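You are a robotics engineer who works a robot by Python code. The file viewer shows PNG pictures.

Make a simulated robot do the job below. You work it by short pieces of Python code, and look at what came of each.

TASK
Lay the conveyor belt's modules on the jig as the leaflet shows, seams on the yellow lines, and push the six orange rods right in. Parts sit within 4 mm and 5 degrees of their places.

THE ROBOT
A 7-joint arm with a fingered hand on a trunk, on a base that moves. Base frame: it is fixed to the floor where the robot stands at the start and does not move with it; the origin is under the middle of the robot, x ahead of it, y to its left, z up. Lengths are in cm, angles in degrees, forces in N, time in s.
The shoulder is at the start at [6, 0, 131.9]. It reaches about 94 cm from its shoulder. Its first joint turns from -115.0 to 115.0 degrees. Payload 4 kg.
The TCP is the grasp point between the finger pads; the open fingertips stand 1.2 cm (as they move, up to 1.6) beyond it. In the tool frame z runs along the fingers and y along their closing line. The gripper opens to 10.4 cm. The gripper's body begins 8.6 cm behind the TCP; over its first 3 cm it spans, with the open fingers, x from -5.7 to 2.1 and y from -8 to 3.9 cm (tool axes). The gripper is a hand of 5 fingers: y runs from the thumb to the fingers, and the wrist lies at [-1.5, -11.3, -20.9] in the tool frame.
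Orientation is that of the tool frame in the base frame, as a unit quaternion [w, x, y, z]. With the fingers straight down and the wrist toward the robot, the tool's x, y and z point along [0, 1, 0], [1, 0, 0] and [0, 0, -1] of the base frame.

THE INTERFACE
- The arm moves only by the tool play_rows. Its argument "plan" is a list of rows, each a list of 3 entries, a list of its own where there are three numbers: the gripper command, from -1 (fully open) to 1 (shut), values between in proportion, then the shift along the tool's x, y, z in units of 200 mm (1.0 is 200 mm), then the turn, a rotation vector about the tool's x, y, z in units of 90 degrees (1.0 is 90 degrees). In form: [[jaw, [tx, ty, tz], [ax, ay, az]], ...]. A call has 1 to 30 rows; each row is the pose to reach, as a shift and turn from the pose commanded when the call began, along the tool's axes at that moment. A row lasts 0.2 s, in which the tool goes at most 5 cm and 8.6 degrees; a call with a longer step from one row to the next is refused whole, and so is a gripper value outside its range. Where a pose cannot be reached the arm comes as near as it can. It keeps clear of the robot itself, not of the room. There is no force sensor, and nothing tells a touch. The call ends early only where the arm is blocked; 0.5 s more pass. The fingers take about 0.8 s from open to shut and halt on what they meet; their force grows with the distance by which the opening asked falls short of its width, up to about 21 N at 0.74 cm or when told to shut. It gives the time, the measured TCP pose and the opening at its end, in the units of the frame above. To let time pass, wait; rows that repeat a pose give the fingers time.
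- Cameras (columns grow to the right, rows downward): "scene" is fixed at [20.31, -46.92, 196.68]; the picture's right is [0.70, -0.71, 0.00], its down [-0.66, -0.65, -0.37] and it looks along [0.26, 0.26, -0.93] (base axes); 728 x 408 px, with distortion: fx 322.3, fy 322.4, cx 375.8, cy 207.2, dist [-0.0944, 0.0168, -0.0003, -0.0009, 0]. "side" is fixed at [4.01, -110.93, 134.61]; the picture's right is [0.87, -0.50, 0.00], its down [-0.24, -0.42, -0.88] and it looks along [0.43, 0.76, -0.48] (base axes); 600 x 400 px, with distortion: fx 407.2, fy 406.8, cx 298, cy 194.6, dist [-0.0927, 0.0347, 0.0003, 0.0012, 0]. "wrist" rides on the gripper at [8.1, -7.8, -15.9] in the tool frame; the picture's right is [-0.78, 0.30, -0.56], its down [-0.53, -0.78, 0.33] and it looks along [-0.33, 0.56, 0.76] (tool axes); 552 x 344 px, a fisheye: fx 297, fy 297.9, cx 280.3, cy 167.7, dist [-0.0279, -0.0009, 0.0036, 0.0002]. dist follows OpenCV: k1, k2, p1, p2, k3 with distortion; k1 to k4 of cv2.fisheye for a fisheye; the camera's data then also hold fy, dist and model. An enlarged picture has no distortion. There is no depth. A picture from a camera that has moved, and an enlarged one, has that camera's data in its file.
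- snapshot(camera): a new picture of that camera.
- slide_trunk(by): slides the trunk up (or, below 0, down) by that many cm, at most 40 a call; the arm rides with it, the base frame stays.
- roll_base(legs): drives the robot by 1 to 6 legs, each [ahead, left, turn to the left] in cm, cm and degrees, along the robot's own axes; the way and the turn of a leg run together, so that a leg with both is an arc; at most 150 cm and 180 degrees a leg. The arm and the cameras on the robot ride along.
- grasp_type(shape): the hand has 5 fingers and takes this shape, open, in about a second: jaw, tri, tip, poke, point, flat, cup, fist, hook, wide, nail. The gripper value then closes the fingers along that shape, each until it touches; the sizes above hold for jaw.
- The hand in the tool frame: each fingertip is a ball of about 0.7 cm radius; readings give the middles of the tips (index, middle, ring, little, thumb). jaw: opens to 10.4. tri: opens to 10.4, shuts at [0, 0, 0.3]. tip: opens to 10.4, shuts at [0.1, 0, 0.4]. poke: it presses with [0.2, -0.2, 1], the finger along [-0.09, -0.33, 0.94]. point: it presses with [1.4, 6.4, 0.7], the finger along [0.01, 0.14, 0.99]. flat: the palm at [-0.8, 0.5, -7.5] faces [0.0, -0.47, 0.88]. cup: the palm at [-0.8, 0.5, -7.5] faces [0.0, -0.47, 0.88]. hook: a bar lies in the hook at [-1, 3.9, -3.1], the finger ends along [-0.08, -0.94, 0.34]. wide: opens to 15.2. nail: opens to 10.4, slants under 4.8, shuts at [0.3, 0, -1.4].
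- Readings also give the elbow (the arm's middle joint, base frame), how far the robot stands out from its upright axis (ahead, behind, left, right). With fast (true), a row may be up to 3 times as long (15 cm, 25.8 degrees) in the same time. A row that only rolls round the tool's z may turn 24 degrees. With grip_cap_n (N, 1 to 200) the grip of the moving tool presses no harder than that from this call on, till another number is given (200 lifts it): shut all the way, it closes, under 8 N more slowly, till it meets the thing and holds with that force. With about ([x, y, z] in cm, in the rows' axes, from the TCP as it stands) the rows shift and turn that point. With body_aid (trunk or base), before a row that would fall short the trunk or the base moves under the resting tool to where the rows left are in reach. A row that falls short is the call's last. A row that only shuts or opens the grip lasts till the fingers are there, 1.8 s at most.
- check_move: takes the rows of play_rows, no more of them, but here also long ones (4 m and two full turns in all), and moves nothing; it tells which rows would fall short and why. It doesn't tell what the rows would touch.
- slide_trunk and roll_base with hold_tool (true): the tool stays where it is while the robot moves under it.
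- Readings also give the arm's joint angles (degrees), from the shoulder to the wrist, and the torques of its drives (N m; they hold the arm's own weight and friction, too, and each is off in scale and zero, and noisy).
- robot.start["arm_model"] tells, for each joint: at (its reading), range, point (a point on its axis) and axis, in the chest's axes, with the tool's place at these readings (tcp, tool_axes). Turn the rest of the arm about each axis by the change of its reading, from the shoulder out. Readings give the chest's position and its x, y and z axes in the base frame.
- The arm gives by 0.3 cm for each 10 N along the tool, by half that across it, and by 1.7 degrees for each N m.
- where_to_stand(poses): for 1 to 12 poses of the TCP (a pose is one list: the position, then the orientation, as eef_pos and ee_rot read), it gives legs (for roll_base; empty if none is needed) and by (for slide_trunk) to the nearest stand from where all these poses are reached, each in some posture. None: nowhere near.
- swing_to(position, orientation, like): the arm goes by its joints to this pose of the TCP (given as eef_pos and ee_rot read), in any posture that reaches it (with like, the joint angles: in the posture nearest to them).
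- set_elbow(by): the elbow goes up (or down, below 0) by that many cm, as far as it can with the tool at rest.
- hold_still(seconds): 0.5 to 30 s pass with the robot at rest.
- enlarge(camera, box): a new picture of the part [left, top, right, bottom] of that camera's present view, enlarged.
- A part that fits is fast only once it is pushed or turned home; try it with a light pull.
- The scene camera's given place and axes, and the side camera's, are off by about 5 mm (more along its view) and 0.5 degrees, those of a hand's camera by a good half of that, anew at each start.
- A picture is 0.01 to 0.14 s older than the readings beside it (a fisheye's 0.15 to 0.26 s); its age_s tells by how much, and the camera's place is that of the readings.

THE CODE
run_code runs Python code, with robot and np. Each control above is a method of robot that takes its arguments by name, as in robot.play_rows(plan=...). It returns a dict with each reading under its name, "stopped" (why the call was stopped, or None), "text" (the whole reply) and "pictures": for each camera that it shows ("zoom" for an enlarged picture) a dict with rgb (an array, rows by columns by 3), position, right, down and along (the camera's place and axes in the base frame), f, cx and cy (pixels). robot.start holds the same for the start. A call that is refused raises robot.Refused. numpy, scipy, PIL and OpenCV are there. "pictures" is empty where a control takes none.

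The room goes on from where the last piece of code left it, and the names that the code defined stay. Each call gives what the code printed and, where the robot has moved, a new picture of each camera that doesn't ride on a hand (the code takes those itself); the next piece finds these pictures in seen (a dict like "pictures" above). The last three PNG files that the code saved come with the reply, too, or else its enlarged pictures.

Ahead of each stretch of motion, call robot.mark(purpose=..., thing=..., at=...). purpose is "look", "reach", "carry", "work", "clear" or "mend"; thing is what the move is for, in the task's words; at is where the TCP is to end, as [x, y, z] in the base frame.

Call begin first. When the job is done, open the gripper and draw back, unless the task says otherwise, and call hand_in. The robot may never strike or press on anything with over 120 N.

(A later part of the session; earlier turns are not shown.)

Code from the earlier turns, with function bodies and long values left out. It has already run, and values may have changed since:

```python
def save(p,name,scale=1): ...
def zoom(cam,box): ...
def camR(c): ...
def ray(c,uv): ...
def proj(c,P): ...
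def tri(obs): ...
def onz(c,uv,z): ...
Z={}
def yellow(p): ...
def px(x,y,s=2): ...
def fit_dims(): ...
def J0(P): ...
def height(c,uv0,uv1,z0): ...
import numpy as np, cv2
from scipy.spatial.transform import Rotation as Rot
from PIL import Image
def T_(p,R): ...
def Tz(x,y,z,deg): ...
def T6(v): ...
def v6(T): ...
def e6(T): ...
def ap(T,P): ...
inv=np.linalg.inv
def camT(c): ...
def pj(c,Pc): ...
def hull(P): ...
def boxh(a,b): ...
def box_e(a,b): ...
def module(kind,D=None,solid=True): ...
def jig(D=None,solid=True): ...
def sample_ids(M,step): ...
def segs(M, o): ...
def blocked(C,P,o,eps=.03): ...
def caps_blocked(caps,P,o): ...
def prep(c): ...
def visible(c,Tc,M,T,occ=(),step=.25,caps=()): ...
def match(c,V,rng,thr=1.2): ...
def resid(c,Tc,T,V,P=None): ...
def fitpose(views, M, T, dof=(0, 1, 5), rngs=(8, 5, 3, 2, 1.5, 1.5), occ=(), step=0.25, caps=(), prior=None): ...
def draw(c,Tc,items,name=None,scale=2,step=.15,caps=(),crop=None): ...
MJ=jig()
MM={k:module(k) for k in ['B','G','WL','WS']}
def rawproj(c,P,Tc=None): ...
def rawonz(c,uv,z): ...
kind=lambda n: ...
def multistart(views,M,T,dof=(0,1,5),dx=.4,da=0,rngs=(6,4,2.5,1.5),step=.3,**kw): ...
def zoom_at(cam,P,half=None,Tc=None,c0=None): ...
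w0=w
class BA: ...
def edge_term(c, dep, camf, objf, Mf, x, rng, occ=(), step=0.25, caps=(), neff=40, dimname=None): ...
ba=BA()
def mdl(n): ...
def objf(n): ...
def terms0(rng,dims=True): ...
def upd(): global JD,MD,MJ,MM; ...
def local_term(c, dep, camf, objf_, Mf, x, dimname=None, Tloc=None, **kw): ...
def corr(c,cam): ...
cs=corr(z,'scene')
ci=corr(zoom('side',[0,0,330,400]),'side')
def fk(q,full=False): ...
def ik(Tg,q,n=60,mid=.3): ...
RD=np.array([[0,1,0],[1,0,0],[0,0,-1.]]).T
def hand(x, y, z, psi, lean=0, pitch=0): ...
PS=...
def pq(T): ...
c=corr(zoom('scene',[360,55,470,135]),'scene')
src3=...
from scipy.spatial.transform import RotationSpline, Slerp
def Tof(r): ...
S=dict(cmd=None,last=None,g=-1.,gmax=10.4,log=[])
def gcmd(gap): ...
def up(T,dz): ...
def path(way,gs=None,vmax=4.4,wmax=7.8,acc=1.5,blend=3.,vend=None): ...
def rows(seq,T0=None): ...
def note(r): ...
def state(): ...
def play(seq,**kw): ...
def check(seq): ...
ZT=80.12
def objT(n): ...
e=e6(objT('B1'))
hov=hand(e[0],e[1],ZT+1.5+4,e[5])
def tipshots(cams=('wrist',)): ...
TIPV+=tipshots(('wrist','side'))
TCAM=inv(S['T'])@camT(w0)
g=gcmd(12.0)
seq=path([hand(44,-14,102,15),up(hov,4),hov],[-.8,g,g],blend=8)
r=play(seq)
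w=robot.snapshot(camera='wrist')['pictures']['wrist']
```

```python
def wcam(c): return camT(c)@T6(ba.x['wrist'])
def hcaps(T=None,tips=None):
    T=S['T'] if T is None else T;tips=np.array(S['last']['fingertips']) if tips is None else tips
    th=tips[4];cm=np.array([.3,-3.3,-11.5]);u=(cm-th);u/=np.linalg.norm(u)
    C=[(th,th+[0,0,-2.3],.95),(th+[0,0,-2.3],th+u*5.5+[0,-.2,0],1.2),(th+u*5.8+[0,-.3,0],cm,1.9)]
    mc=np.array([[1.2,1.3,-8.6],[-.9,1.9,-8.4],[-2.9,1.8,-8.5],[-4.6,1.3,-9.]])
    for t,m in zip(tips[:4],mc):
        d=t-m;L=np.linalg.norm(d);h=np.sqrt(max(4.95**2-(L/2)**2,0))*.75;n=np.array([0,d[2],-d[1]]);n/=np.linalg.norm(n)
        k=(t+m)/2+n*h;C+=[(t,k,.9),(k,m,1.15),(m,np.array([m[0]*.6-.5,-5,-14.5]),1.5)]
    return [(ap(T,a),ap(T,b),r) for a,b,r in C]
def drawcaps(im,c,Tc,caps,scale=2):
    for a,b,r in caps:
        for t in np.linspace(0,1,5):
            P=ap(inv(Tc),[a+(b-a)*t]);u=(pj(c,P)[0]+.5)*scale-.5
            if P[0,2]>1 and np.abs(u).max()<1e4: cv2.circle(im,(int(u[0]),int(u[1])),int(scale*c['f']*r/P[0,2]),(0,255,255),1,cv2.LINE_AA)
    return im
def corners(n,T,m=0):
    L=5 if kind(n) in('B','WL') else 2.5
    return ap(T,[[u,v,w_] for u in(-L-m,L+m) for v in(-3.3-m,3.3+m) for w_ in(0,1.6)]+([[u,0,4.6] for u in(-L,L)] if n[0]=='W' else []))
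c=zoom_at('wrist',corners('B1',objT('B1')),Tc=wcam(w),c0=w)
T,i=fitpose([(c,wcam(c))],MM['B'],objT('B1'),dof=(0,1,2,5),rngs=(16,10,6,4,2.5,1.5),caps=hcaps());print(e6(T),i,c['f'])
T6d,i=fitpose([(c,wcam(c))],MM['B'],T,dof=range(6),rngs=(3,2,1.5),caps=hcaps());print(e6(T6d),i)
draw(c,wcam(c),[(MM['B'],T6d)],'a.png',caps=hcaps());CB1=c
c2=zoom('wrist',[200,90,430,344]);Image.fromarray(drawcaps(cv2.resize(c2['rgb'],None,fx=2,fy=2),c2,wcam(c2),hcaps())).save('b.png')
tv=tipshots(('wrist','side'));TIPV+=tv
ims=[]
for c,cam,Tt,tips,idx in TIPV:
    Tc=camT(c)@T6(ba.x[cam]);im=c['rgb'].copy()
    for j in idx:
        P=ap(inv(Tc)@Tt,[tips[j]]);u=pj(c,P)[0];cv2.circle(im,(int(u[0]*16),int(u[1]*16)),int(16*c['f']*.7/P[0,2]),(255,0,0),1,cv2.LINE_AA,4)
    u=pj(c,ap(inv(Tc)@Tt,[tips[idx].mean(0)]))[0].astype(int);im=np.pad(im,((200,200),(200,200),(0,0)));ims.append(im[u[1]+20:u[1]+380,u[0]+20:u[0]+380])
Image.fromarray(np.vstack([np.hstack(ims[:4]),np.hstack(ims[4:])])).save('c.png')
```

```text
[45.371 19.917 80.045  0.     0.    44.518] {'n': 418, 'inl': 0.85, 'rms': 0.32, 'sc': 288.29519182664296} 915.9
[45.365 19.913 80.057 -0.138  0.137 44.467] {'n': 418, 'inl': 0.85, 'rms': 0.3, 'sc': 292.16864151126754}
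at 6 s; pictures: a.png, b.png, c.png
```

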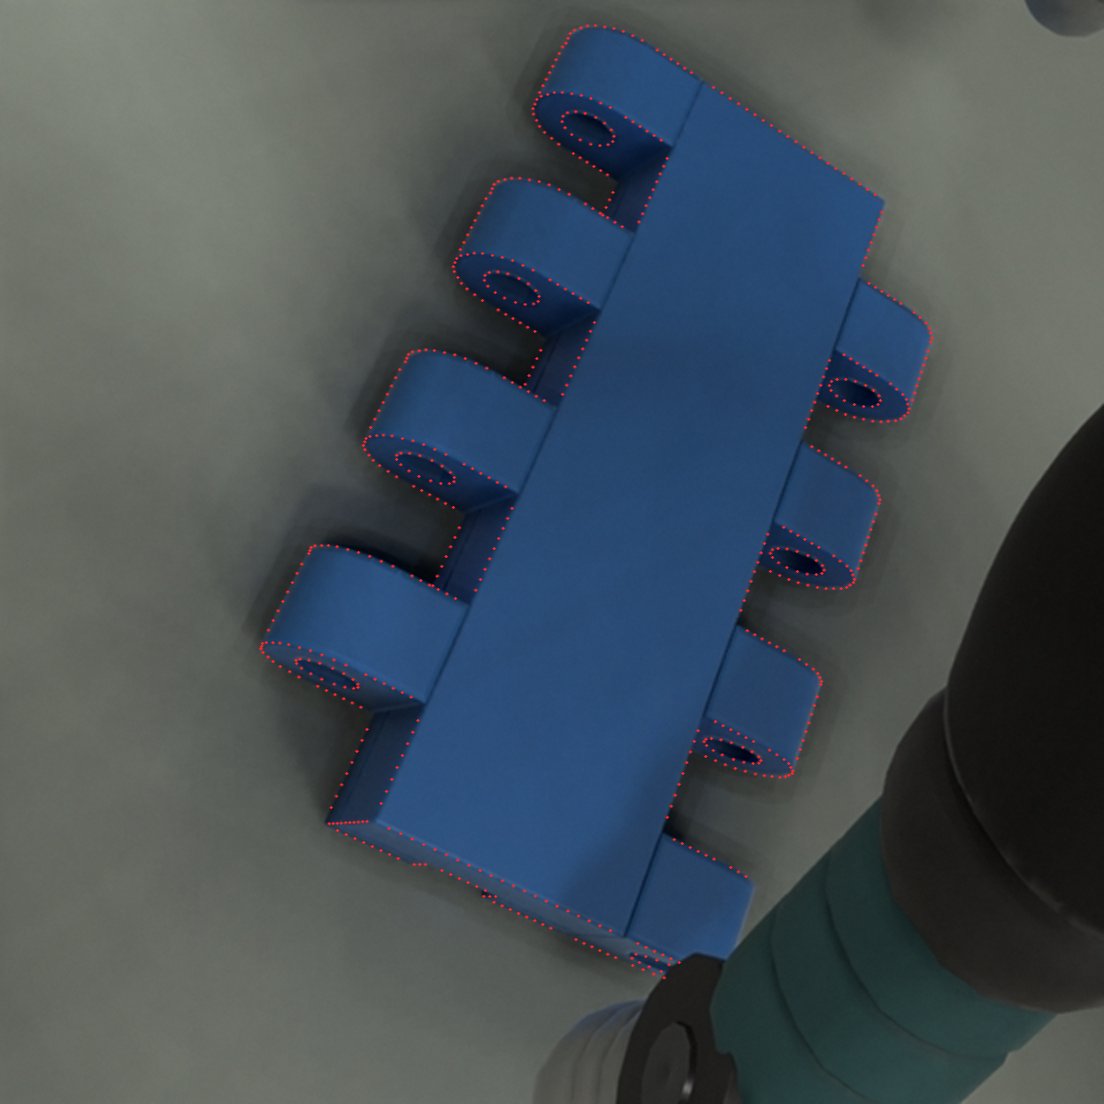

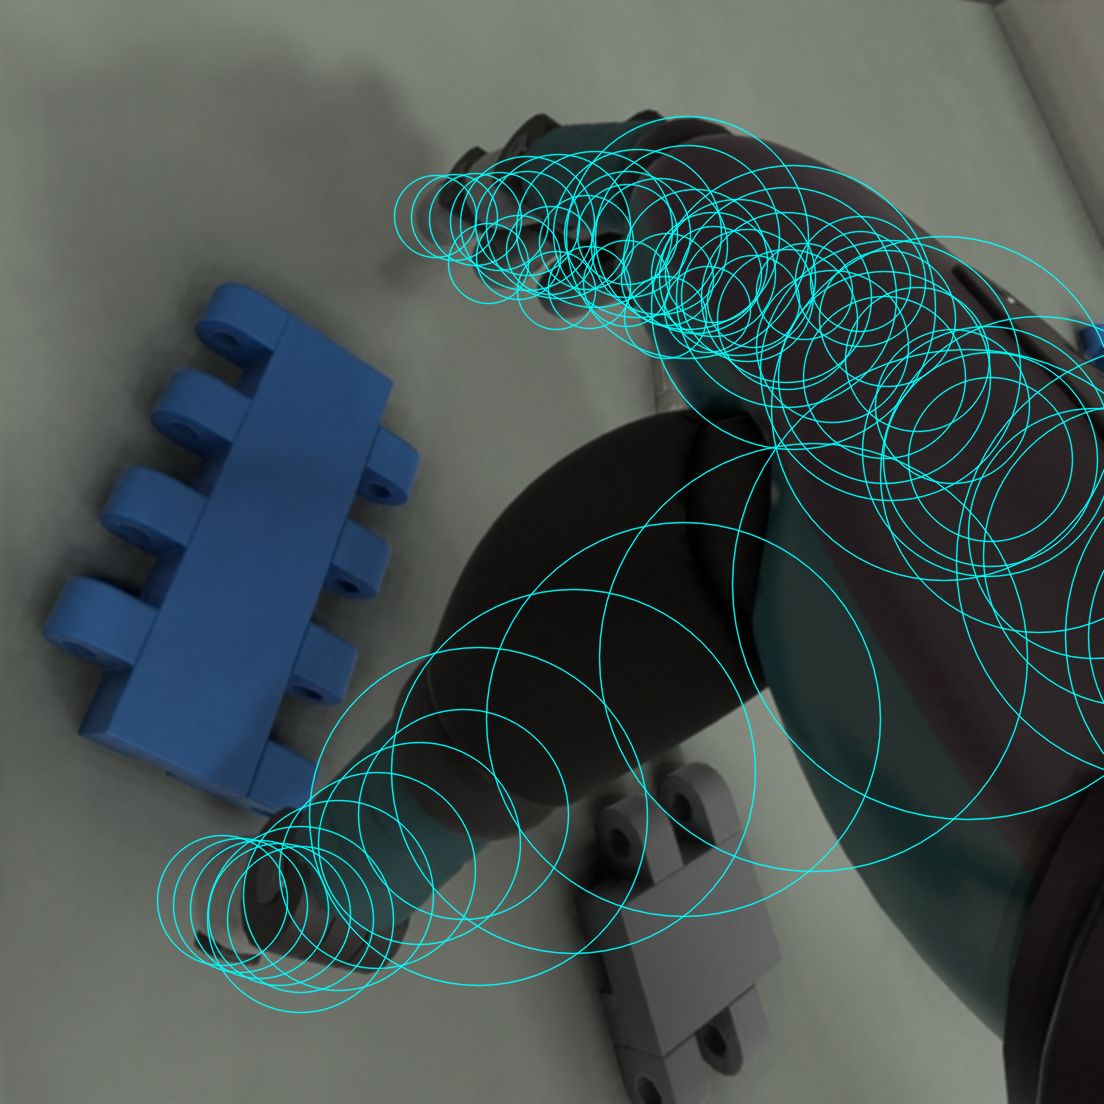

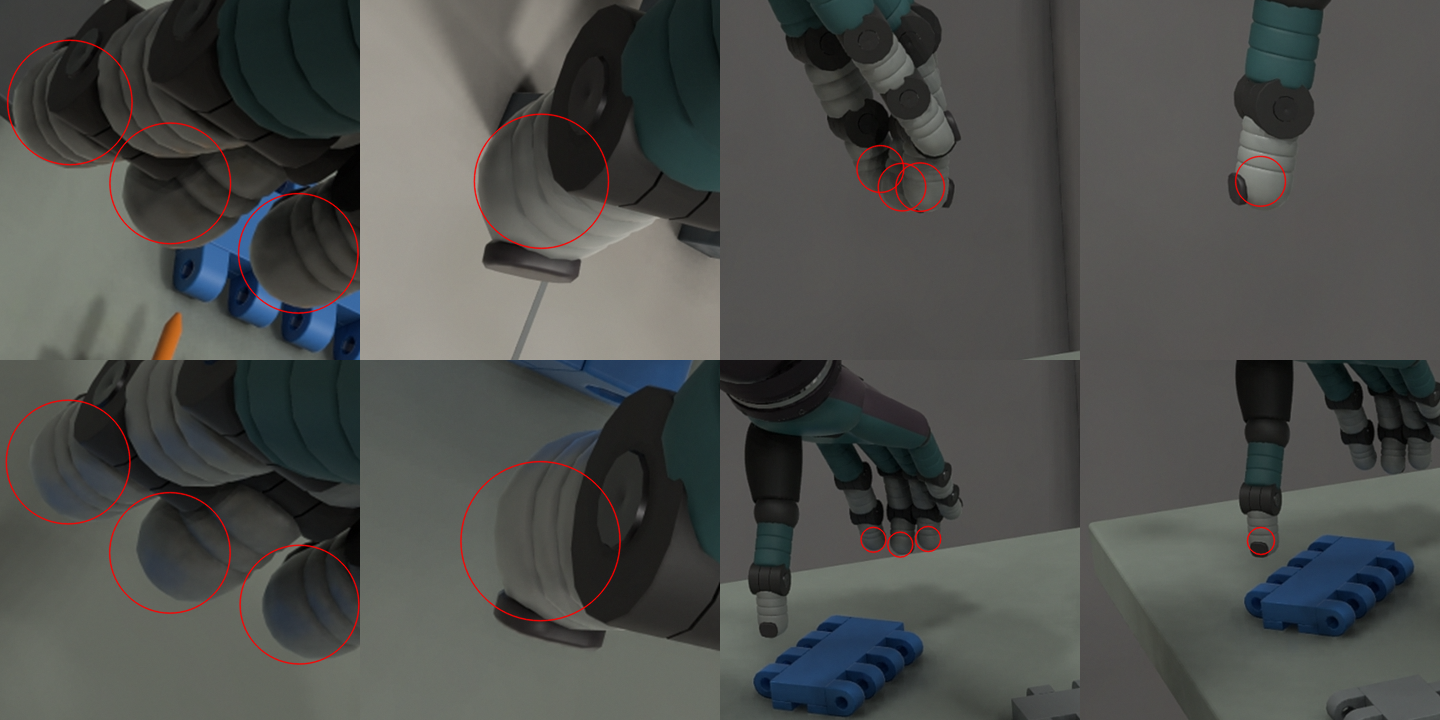

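```python
r=robot.snapshot(camera='wrist');print(r.keys());print(r['text'])
print(e6(inv(S['T'])@camT(w)),e6(TCAM))
print(e6(inv(S['T'])@camT(r['pictures']['wrist'])))
print(e6(camT(w)@inv(TCAM)),e6(S['T']),e6(S['cmd']))
Tf=Tz(0.22,0.12,131.91,0)@fk(S['last']['joint angles']);print(e6(Tf))
```

```text
dict_keys(['stopped', 'text', 'taken', 'pictures'])
taken
[  7.861  -7.694 -15.968  23.815  33.773 159.208] [  8.061  -7.874 -15.938  23.952  33.871 159.423]
[  7.861  -7.694 -15.968  23.815  33.773 159.208]
[  45.211   19.873   85.533 -179.92    -0.202  134.6  ] [ 44.98   19.88   85.53  179.939  -0.15  134.461] [ 45.047  19.751  85.62  180.      0.    134.53 ]
[ 45.239  19.99   85.628 179.817   0.007 134.468]
at 6 s; pictures: none, as the robot has not moved
```

```python
TCS=[TCAM,inv(S['T'])@camT(w)]
def TCnom():
    P=np.array([t[:3,3] for t in TCS]);p=(P.sum(0)+4*np.array([8.1,-7.8,-15.9]))/(len(P)+4)
    return T_(p,Rot.from_matrix([t[:3,:3] for t in TCS]).mean().as_matrix())
def wtool(c): return camT(c)@inv(TCnom())
SHOTS=[]
def shot():
    w=robot.snapshot(camera='wrist')['pictures']['wrist'];TCS.append(inv(S['T'])@camT(w))
    SHOTS.append(dict(w=w,cmd=S['cmd'].copy(),T=S['T'].copy(),tips=np.array(S['last']['fingertips']),views=[]));S['w']=w;S['Tw']=wtool(w);return w
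def caps_now():
    tips=np.array(S['last']['fingertips']);T=S['Tw']
    th=tips[4];cm=np.array([.6,-1.9,-10.5]);u=(cm-th);u/=np.linalg.norm(u)
    C=[(th,th+[0,0,-2.3],.9),(th+[0,0,-2.3],th+u*5.5+[0,-.2,0],1.15),(th+u*6.3+[0,-.3,0],cm,1.65)]
    mc=np.array([[1.2,1.6,-8.4],[-.9,2.2,-8.4],[-2.9,2,-8.5],[-4.6,1.3,-9.]])
    for t,m in zip(tips[:4],mc):
        d=t-m;L=np.linalg.norm(d);h=np.sqrt(max(5.1**2-(L/2)**2,0))*.85;n=np.array([0,d[2],-d[1]]);n/=np.linalg.norm(n)
        k=(t+m)/2+n*h;C+=[(t,k,.88),(k,m,1.15),(m,np.array([m[0]*.6-.5,-5,-14.5]),1.5)]
    return [(ap(T,a),ap(T,b),r) for a,b,r in C]
def see(n,T0,dof=(0,1,2,5),rngs=(16,10,6,4,2.5,1.5),occ=(),name=None,m=.3,prior=None):
    w=S['w'];c=zoom_at('wrist',corners(n,T0,m),Tc=wcam(w),c0=w);cp=caps_now();M=MM[kind(n)]
    T,i=fitpose([(c,wcam(c))],M,T0,dof=dof,rngs=rngs,caps=cp,occ=occ,prior=prior)
    if i['inl']<.6:
        for d in([.3,0],[-.3,0],[0,.3],[0,-.3]):
            T1,i1=fitpose([(c,wcam(c))],M,T0@Tz(*d,0,0),dof=dof,rngs=rngs,caps=cp,occ=occ,prior=prior)
            if i1['sc']>i['sc']:T,i=T1,i1
    if name: draw(c,wcam(c),[(M,T)]+list(occ),name,caps=cp)
    return T,i,c
def yawof(T,ax=0): return np.degrees(np.arctan2(T[1,ax],T[0,ax]))
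def wrap(a,p=360): return (a+p/2)%p-p/2
def shifted(dp,dyaw=0,T=None):
    T=(S['cmd'] if T is None else T).copy();T[:3,:3]=Rot.from_euler('z',dyaw,degrees=True).as_matrix()@T[:3,:3];T[:3,3]+=dp;return T
TCS.pop();w=shot()
Tm,i,c=see('B1',objT('B1'));SHOTS[-1]['views'].append((c,'B1',Tm));print(e6(Tm),i,e6(S['Tw']))
tg=ap(Tm,[0,.25,1.45]);dp=tg-S['Tw'][:3,3];dy=wrap(yawof(Tm)-yawof(S['Tw'],1));print(dp,dy)
play(path([shifted(dp,dy)],[gcmd(11.3)],acc=.8))
w=shot();Tm,i,c=see('B1',Tm,name='a.png');SHOTS[-1]['views'].append((c,'B1',Tm));print(e6(Tm),i,e6(S['Tw']),'tool in module',e6(inv(Tm)@S['Tw']),S['last']['fingertips'])
save(zoom_at('side',Tm[:3,3]+[0,0,2]),'b.png',2)
```

```text
[45.373 19.918 80.043  0.     0.    44.523] {'n': 424, 'inl': 0.87, 'rms': 0.33, 'sc': 289.4417397503888} [  45.168   19.818   85.566 -179.991   -0.176  134.53 ]
[ 0.029  0.278 -4.073] -0.006967717796015904
t 7.3 stop None pos [44.96, 20.04, 81.62] err [-0.117  0.011  0.073] [ 0.15   0.061 -0.063] gap 11.33 q [35.0, 109.6, 52.5, 100.8, 21.1, -34.7, -116.4] chest [0.16, 0.06, 131.74]
[45.332 19.951 79.875  0.     0.    44.646] {'n': 316, 'inl': 0.86, 'rms': 0.35, 'sc': 215.30423953818058} [  45.09    20.076   81.568 -179.912   -0.069  134.556] tool in module [  -0.084    0.259    1.693 -179.912   -0.069   89.91 ] [[0.55, 6.43, -0.01], [-1.04, 6.44, 0.0], [-2.71, 6.49, -0.38], [-4.28, 6.23, -2.2], [-0.02, -6.33, -0.01]]
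at 7 s; pictures: scene, side, a.png, b.png
```

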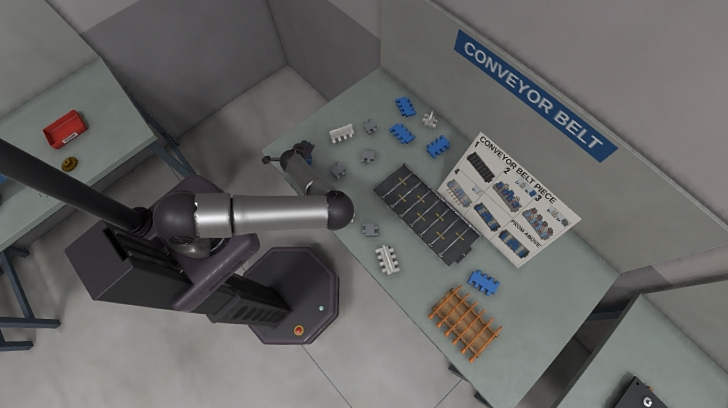

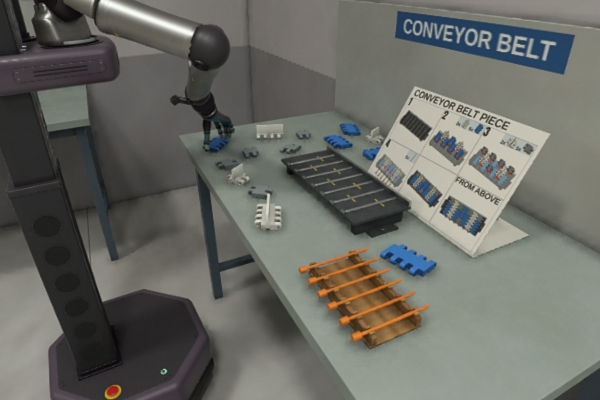

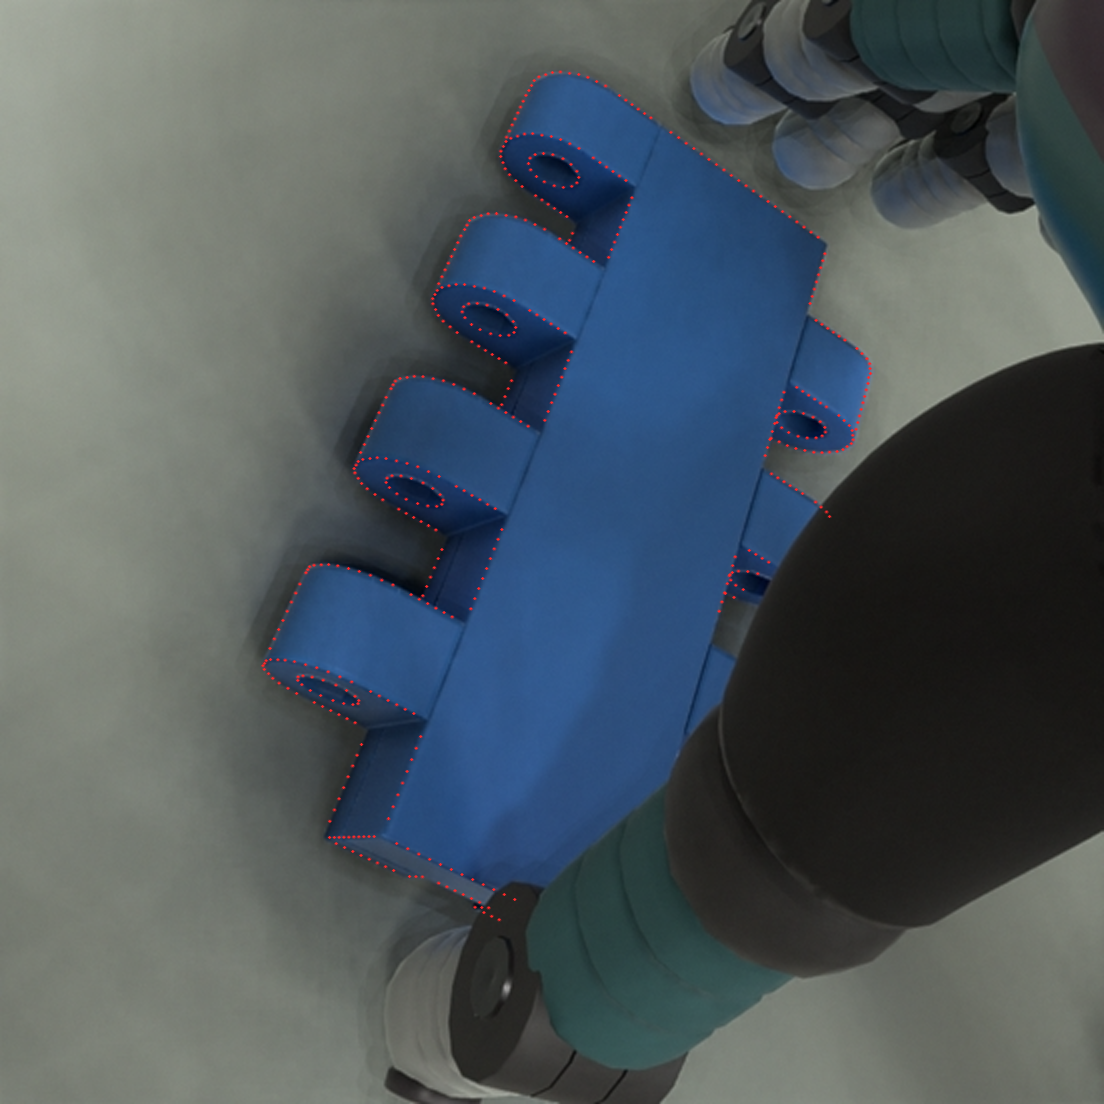

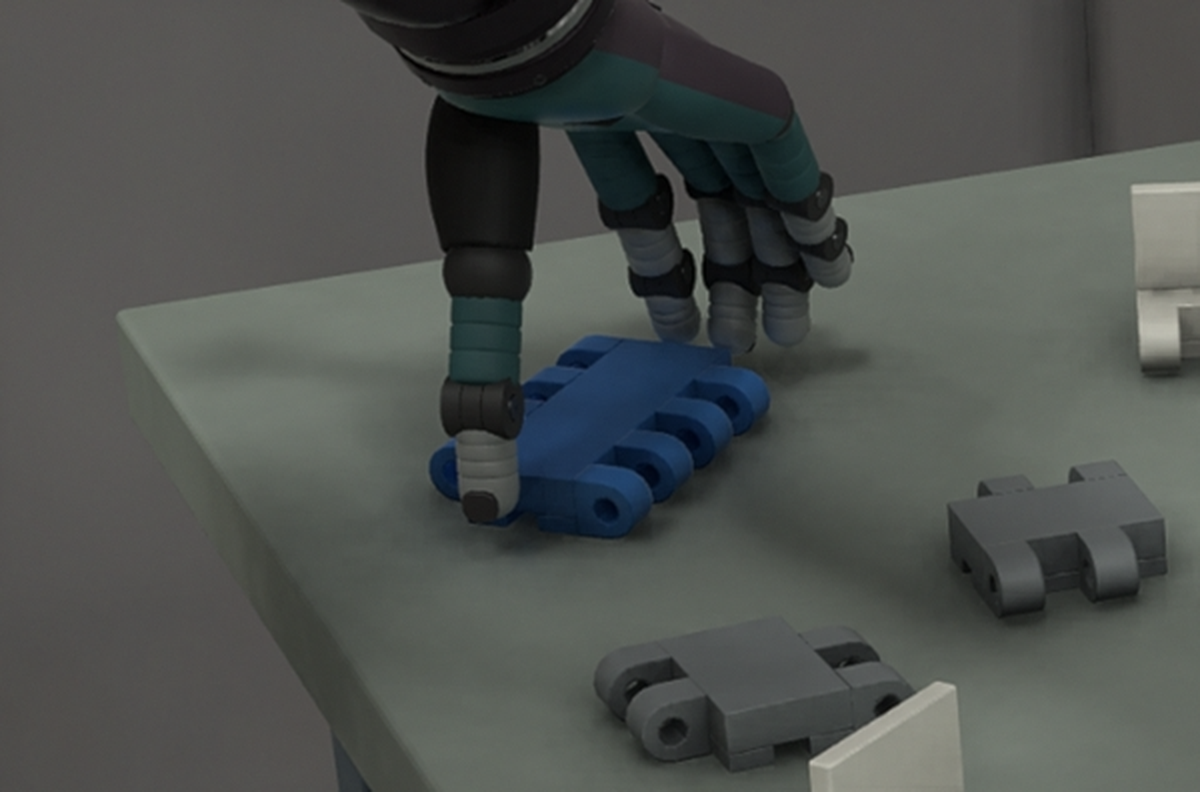

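```python
w=shot();TCS.pop();SHOTS.pop()
for dof in[(0,1,2,5),range(6)]:
    Tm2,i,c=see('B1',Tm,dof=dof,rngs=(6,4,2.5,1.5));print(e6(Tm2),i,e6(S['Tw']),'tool in module',e6(inv(Tm2)@S['Tw']))
print(w['age_s'],c['age_s'],[e6(t) for t in TCS])
cs_=zoom_at('side',Tm[:3,3]+[0,0,2]);Tc=camT(cs_)@T6(ba.x['side']);im=cv2.resize(cs_['rgb'],None,fx=2,fy=2)
Tside=objT('B1')@inv(Tm2)@S['Tw']
for t in S['last']['fingertips']:
    P=ap(inv(Tc)@Tside,[t]);u=(pj(cs_,P)[0]+.5)*2-.5;cv2.circle(im,(int(u[0]*16),int(u[1]*16)),int(32*cs_['f']*.7/P[0,2]),(255,0,0),1,cv2.LINE_AA,4)
Image.fromarray(im).save('a.png')
```

```text
[45.33  19.951 79.881  0.     0.    44.652] {'n': 316, 'inl': 0.86, 'rms': 0.36, 'sc': 216.85305023840073} [  45.075   20.075   81.576 -179.949   -0.089  134.532] tool in module [  -0.094    0.267    1.695 -179.949   -0.089   89.88 ]
[45.312 19.945 79.908 -0.131  0.278 44.575] {'n': 316, 'inl': 0.87, 'rms': 0.32, 'sc': 225.62932889412116} [  45.075   20.075   81.576 -179.949   -0.089  134.532] tool in module [ -0.086   0.255   1.668 179.773  -0.221  89.958]
0.248 0.248 [array([  8.061,  -7.874, -15.938,  23.952,  33.871, 159.423]), array([  7.861,  -7.694, -15.968,  23.815,  33.773, 159.208]), array([  7.989,  -7.624, -15.867,  23.579,  33.856, 159.002])]
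at 7 s; pictures: a.png
```

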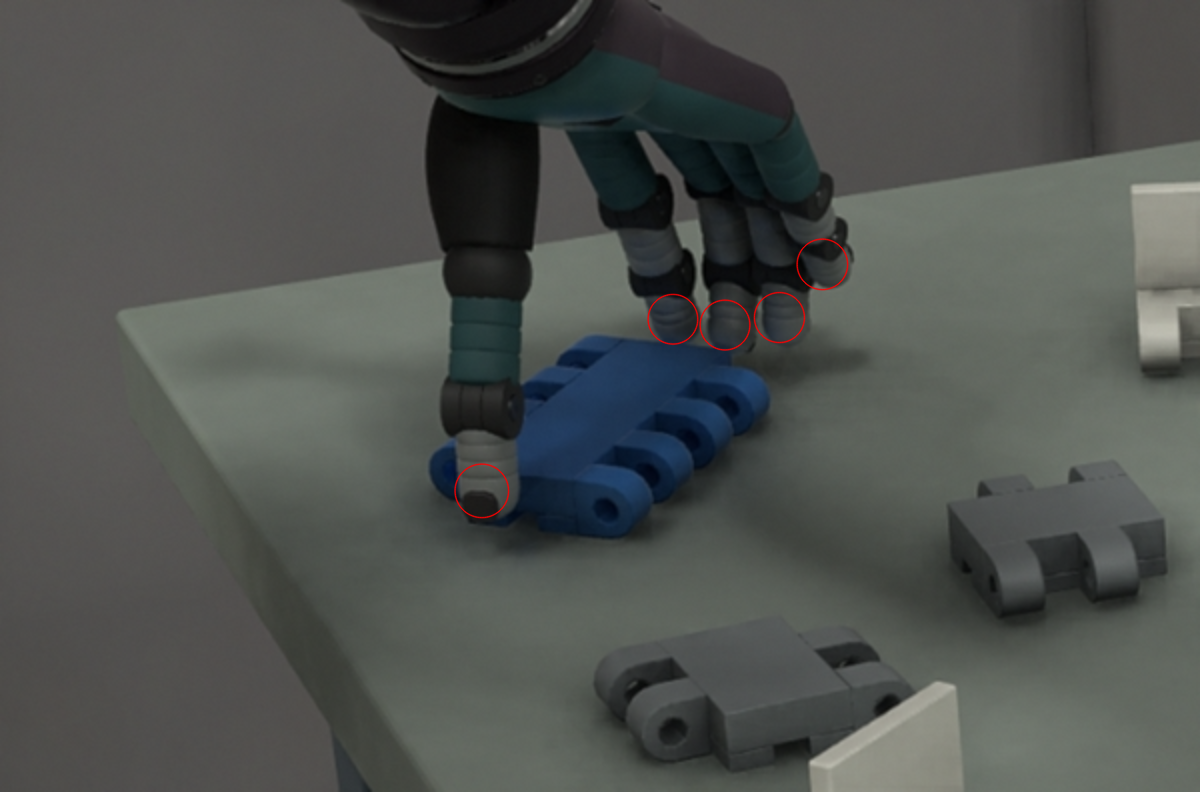

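```python
T1=shifted([0.03,0.03,-.2]);g=gcmd(9.4)
r=play([(gcmd(10.7),T1),(gcmd(10.0),T1),(g,T1),(g,T1)]);print(r['fingertips'])
w=shot();Tm2,i,c=see('B1',Tm,dof=range(6),rngs=(10,6,4,2.5,1.5),name='a.png');print(e6(Tm2),i,'tool in module',e6(inv(Tm2)@S['Tw']))
save(zoom_at('side',Tm[:3,3]+[0,0,2]),'b.png',2)
```

```text
t 9.1 stop None pos [45.08, 20.11, 81.41] err [-0.027  0.051  0.063] [ 0.089  0.211 -0.063] gap 9.42 q [34.8, 109.7, 52.4, 100.4, 21.1, -34.6, -116.3] chest [0.15, 0.06, 131.74]
[[0.54, 5.68, 0.34], [-1.07, 5.66, 0.44], [-2.76, 5.0, -0.06], [-4.19, 4.97, -1.51], [0.0, -5.62, 0.35]]
[45.458 20.015 79.886 -0.063  0.148 44.718] {'n': 284, 'inl': 0.87, 'rms': 0.32, 'sc': 198.45423251078785} tool in module [ -0.231   0.254   1.426 179.993  -0.223  89.802]
at 9 s; pictures: scene, side, a.png, b.png
```

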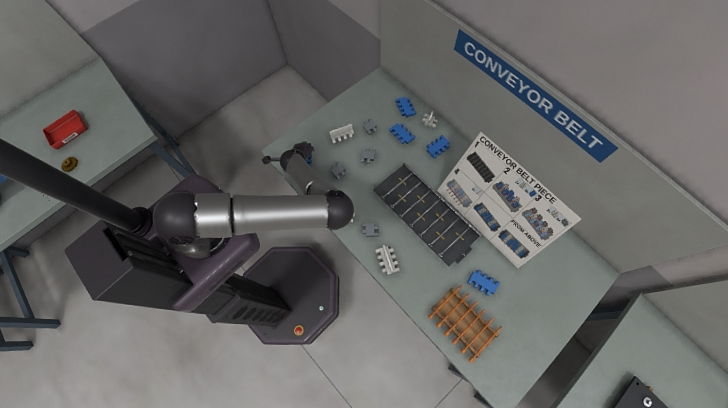

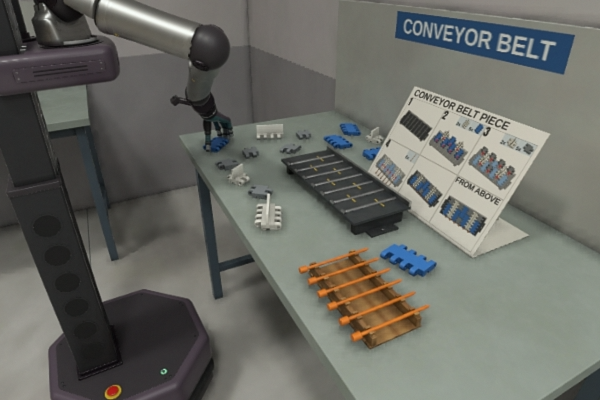

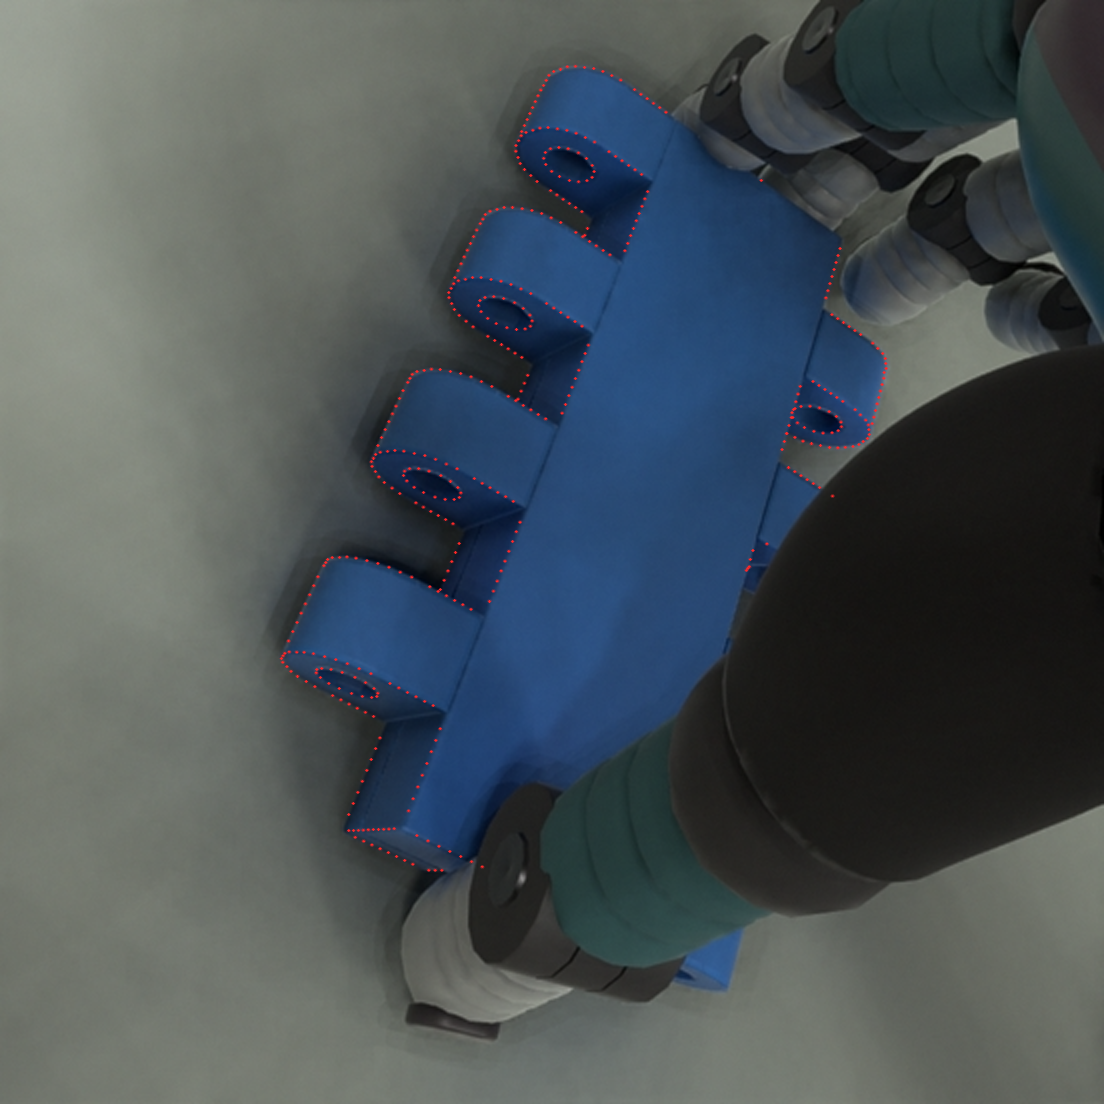

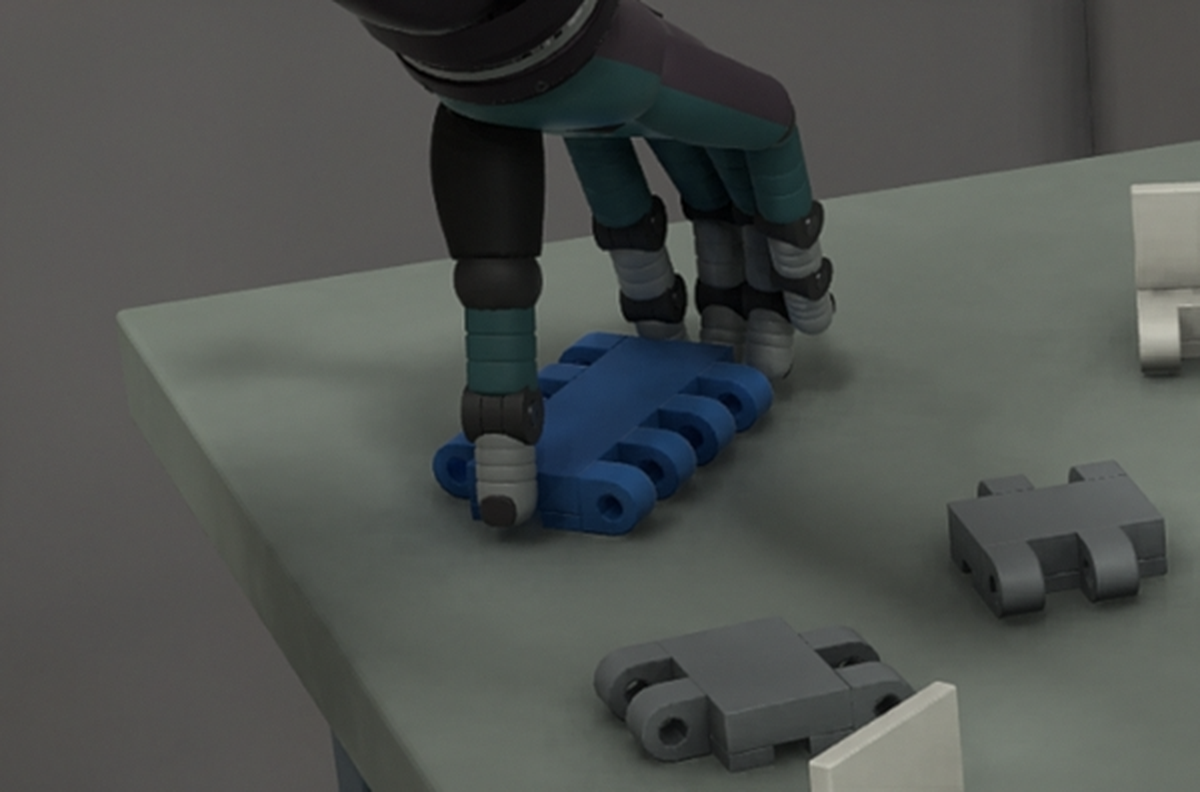

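```python
HELD=inv(S['Tw'])@Tm2   # module in the tool frame
def TJ_(): return Tz(*ba.x['J'])
def slot(row,long):
    near=(row%2==1)==long
    u=(-2.5 if near else 2.5) if long else (-5 if near else 5)
    return Tz(u,(4-row)*5.,0,0)
def level(T,lean=0):
    return hand(*T[:3,3],yawof(T,1),lean)
tgt=TJ_()@slot(1,True)
hov=level(up(tgt,1.5)@inv(HELD));print(e6(hov))
robot.mark(purpose='carry',thing='long blue module to row 1',at=[float(v) for v in up(hov,-1.5)[:3,3]])
seq=path([up(S['cmd'],8.5),up(hov,3.5),hov],blend=5,acc=1.2);play(seq)
def seejig(occ,P,name=None,dof=(0,1,2,5),T0=None,rngs=(14,9,6,4,2.5,1.5),c=None):
    w=S['w'];c=c or zoom_at('wrist',P,Tc=wcam(w),c0=w);cp=caps_now()
    T,i=fitpose([(c,wcam(c))],MJ,TJ_() if T0 is None else T0,dof=dof,rngs=rngs,caps=cp,occ=occ,step=.15)
    if name: draw(c,wcam(c),[(MJ,T)]+list(occ),name,caps=cp)
    return T,i,c
w=shot();Th,i,c=see('B1',S['Tw']@HELD,dof=range(6),rngs=(8,5,3,2,1.5),name='a.png');print(e6(Th),i,'held',e6(inv(S['Tw'])@Th),e6(HELD))
Tj,i,cj=seejig([(MM['B'],Th)],ap(TJ_(),[[u,v,0] for u in(-8.5,8.5) for v in(20,8)]),'b.png');print(e6(Tj),i);print('module in jig',e6(inv(Tj)@Th))
```

```text
[ 60.713 -15.443  87.514 180.      0.     86.436]
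t 13.7 stop None pos [60.67, -15.45, 87.52] err [-0.043 -0.007  0.006] [ 0.     0.    -0.001] gap 9.69 q [58.0, 94.1, 53.6, 85.0, 44.8, -28.0, -112.9] chest [0.29, -0.06, 131.89]
[ 60.692 -15.726  85.894  -1.916   2.065  -3.511] {'n': 282, 'inl': 0.85, 'rms': 0.34, 'sc': 200.59585591195525} held [ -0.309  -0.021   1.708 178.217  -1.915  89.801] [ -0.259   0.232   1.425 179.777  -0.008  89.802]
[ 62.651 -30.817  84.591   0.      0.     -3.328] {'n': 390, 'inl': 0.66, 'rms': 0.34, 'sc': 213.03043606468748}
module in jig [-2.832 14.952  1.304 -1.916  2.065 -0.182]
at 14 s; pictures: scene, side, a.png, b.png
```

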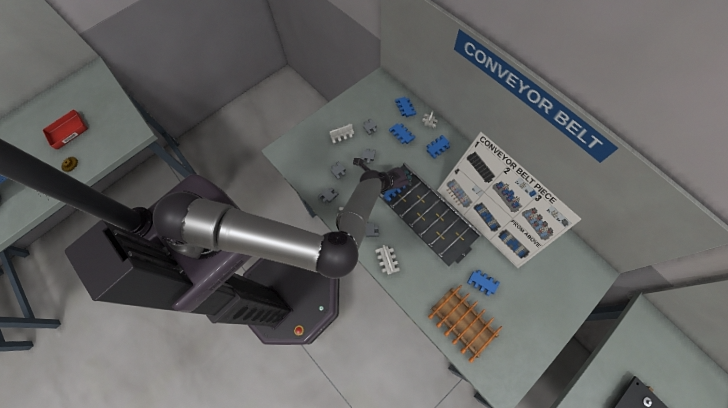

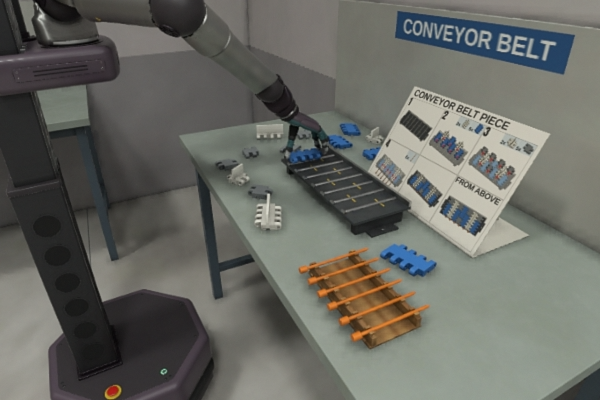

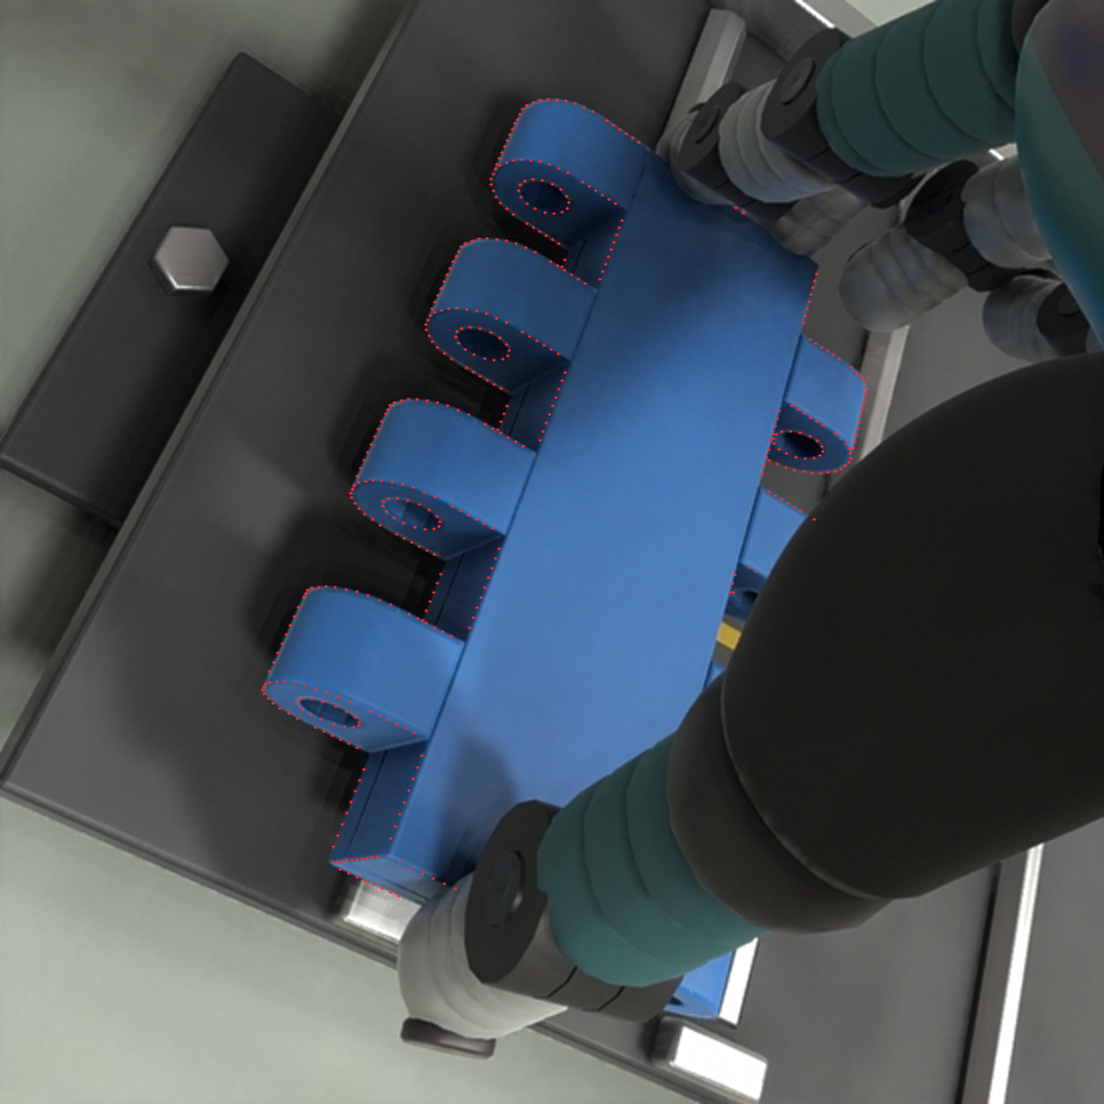

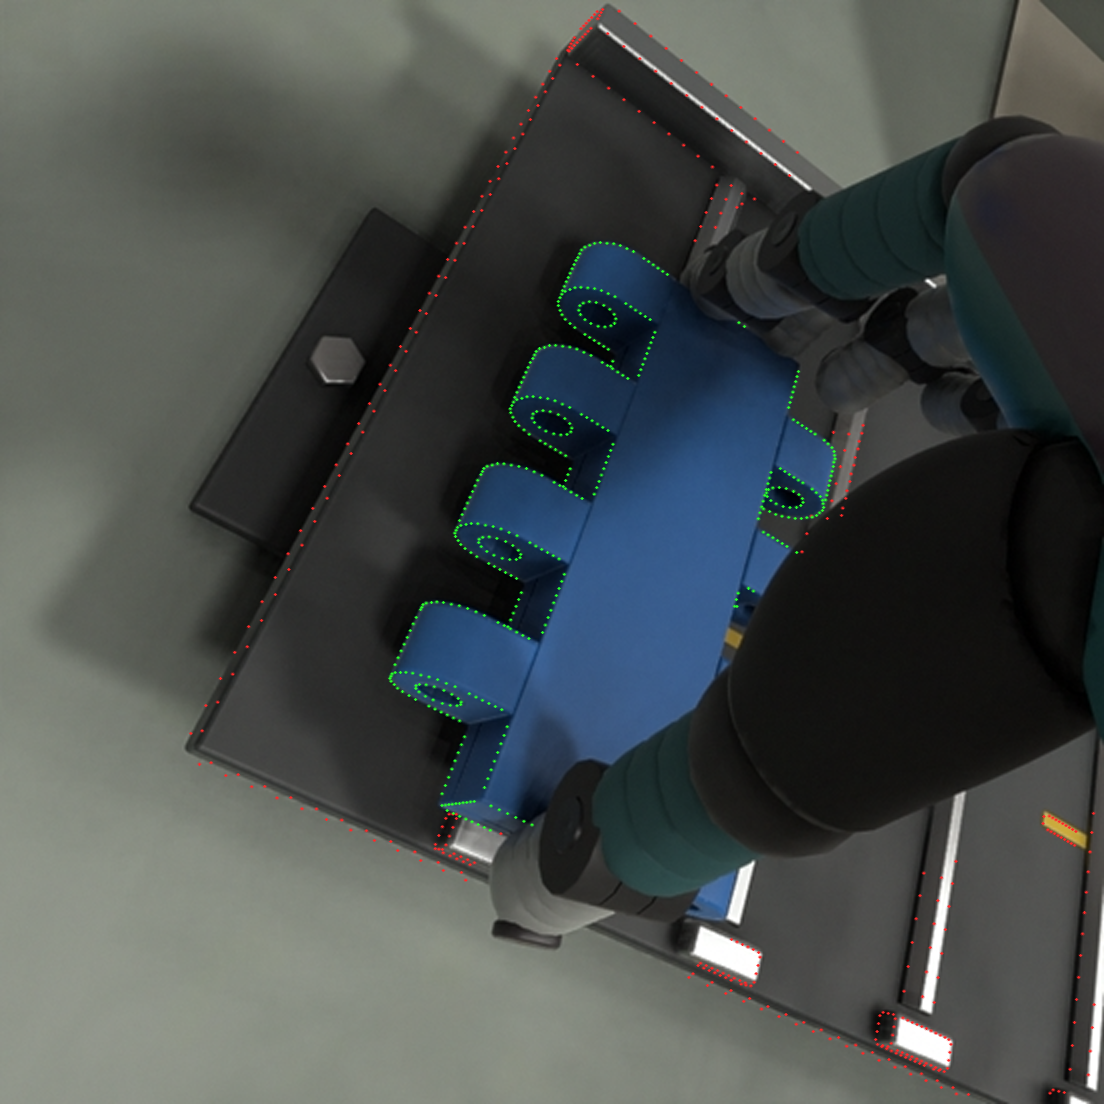

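```python
print(S['last']['fingertips'])
PLACED={}   # name -> pose in the jig frame
def fixcam(c,cam): return camT(c)@T6(ba.x[cam])
def armcaps(Tt):
    r=S['last'];el=np.array(r['elbow']);wr=ap(Tt,[-1.5,-11.3,-20.9]);sh=np.array(r['chest position'])+[6,0,0]
    A=Tt@inv(S['Tw'])
    return [(ap(A,a),ap(A,b),r_) for a,b,r_ in caps_now()]+[(el,wr,5.5),(sh,el,6.5),(wr,ap(Tt,[-1.5,-5.5,-13.5]),4.2),(ap(Tt,[-1.5,-8,-16.5]),ap(Tt,[9,-8.2,-17]),1.6)]
def occ_list(skip=(),jig=True):
    TJ=TJ_();o=[(MM[kind(n)] if n[0]!='R' else MR,TJ@T) for n,T in PLACED.items() if n not in skip]
    return o+([(MJ,TJ)] if jig else [])
cs_=zoom_at('side',corners('B1',Th));Tc=fixcam(cs_,'side');cp=armcaps(S['Tw'])
T,i=fitpose([(cs_,Tc)],MM['B'],Th,dof=(0,2,4),rngs=(10,6,4,2.5,1.5),caps=cp,step=.15);print(e6(inv(TJ_())@T),i)
draw(cs_,Tc,[(MM['B'],T),(MJ,TJ_())],'a.png',caps=cp,step=.25)
cj2=zoom('wrist',[150,0,450,344]);save(cj2,'b.png',2)
cj3=zoom('wrist',[190,260,274,344]);draw(cj3,wcam(cj3),[(MJ,Tj)],'c.png',step=.3)
```

```text
[[0.62, 5.27, 0.4], [-1.15, 5.43, 0.46], [-2.76, 5.0, -0.06], [-4.19, 4.97, -1.51], [-0.05, -5.69, 0.23]]
[-2.889 14.969  1.269 -1.915  1.508 -0.126] {'n': 535, 'inl': 0.89, 'rms': 0.33, 'sc': 389.68250108408535}
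at 14 s; pictures: a.png, b.png, c.png
```

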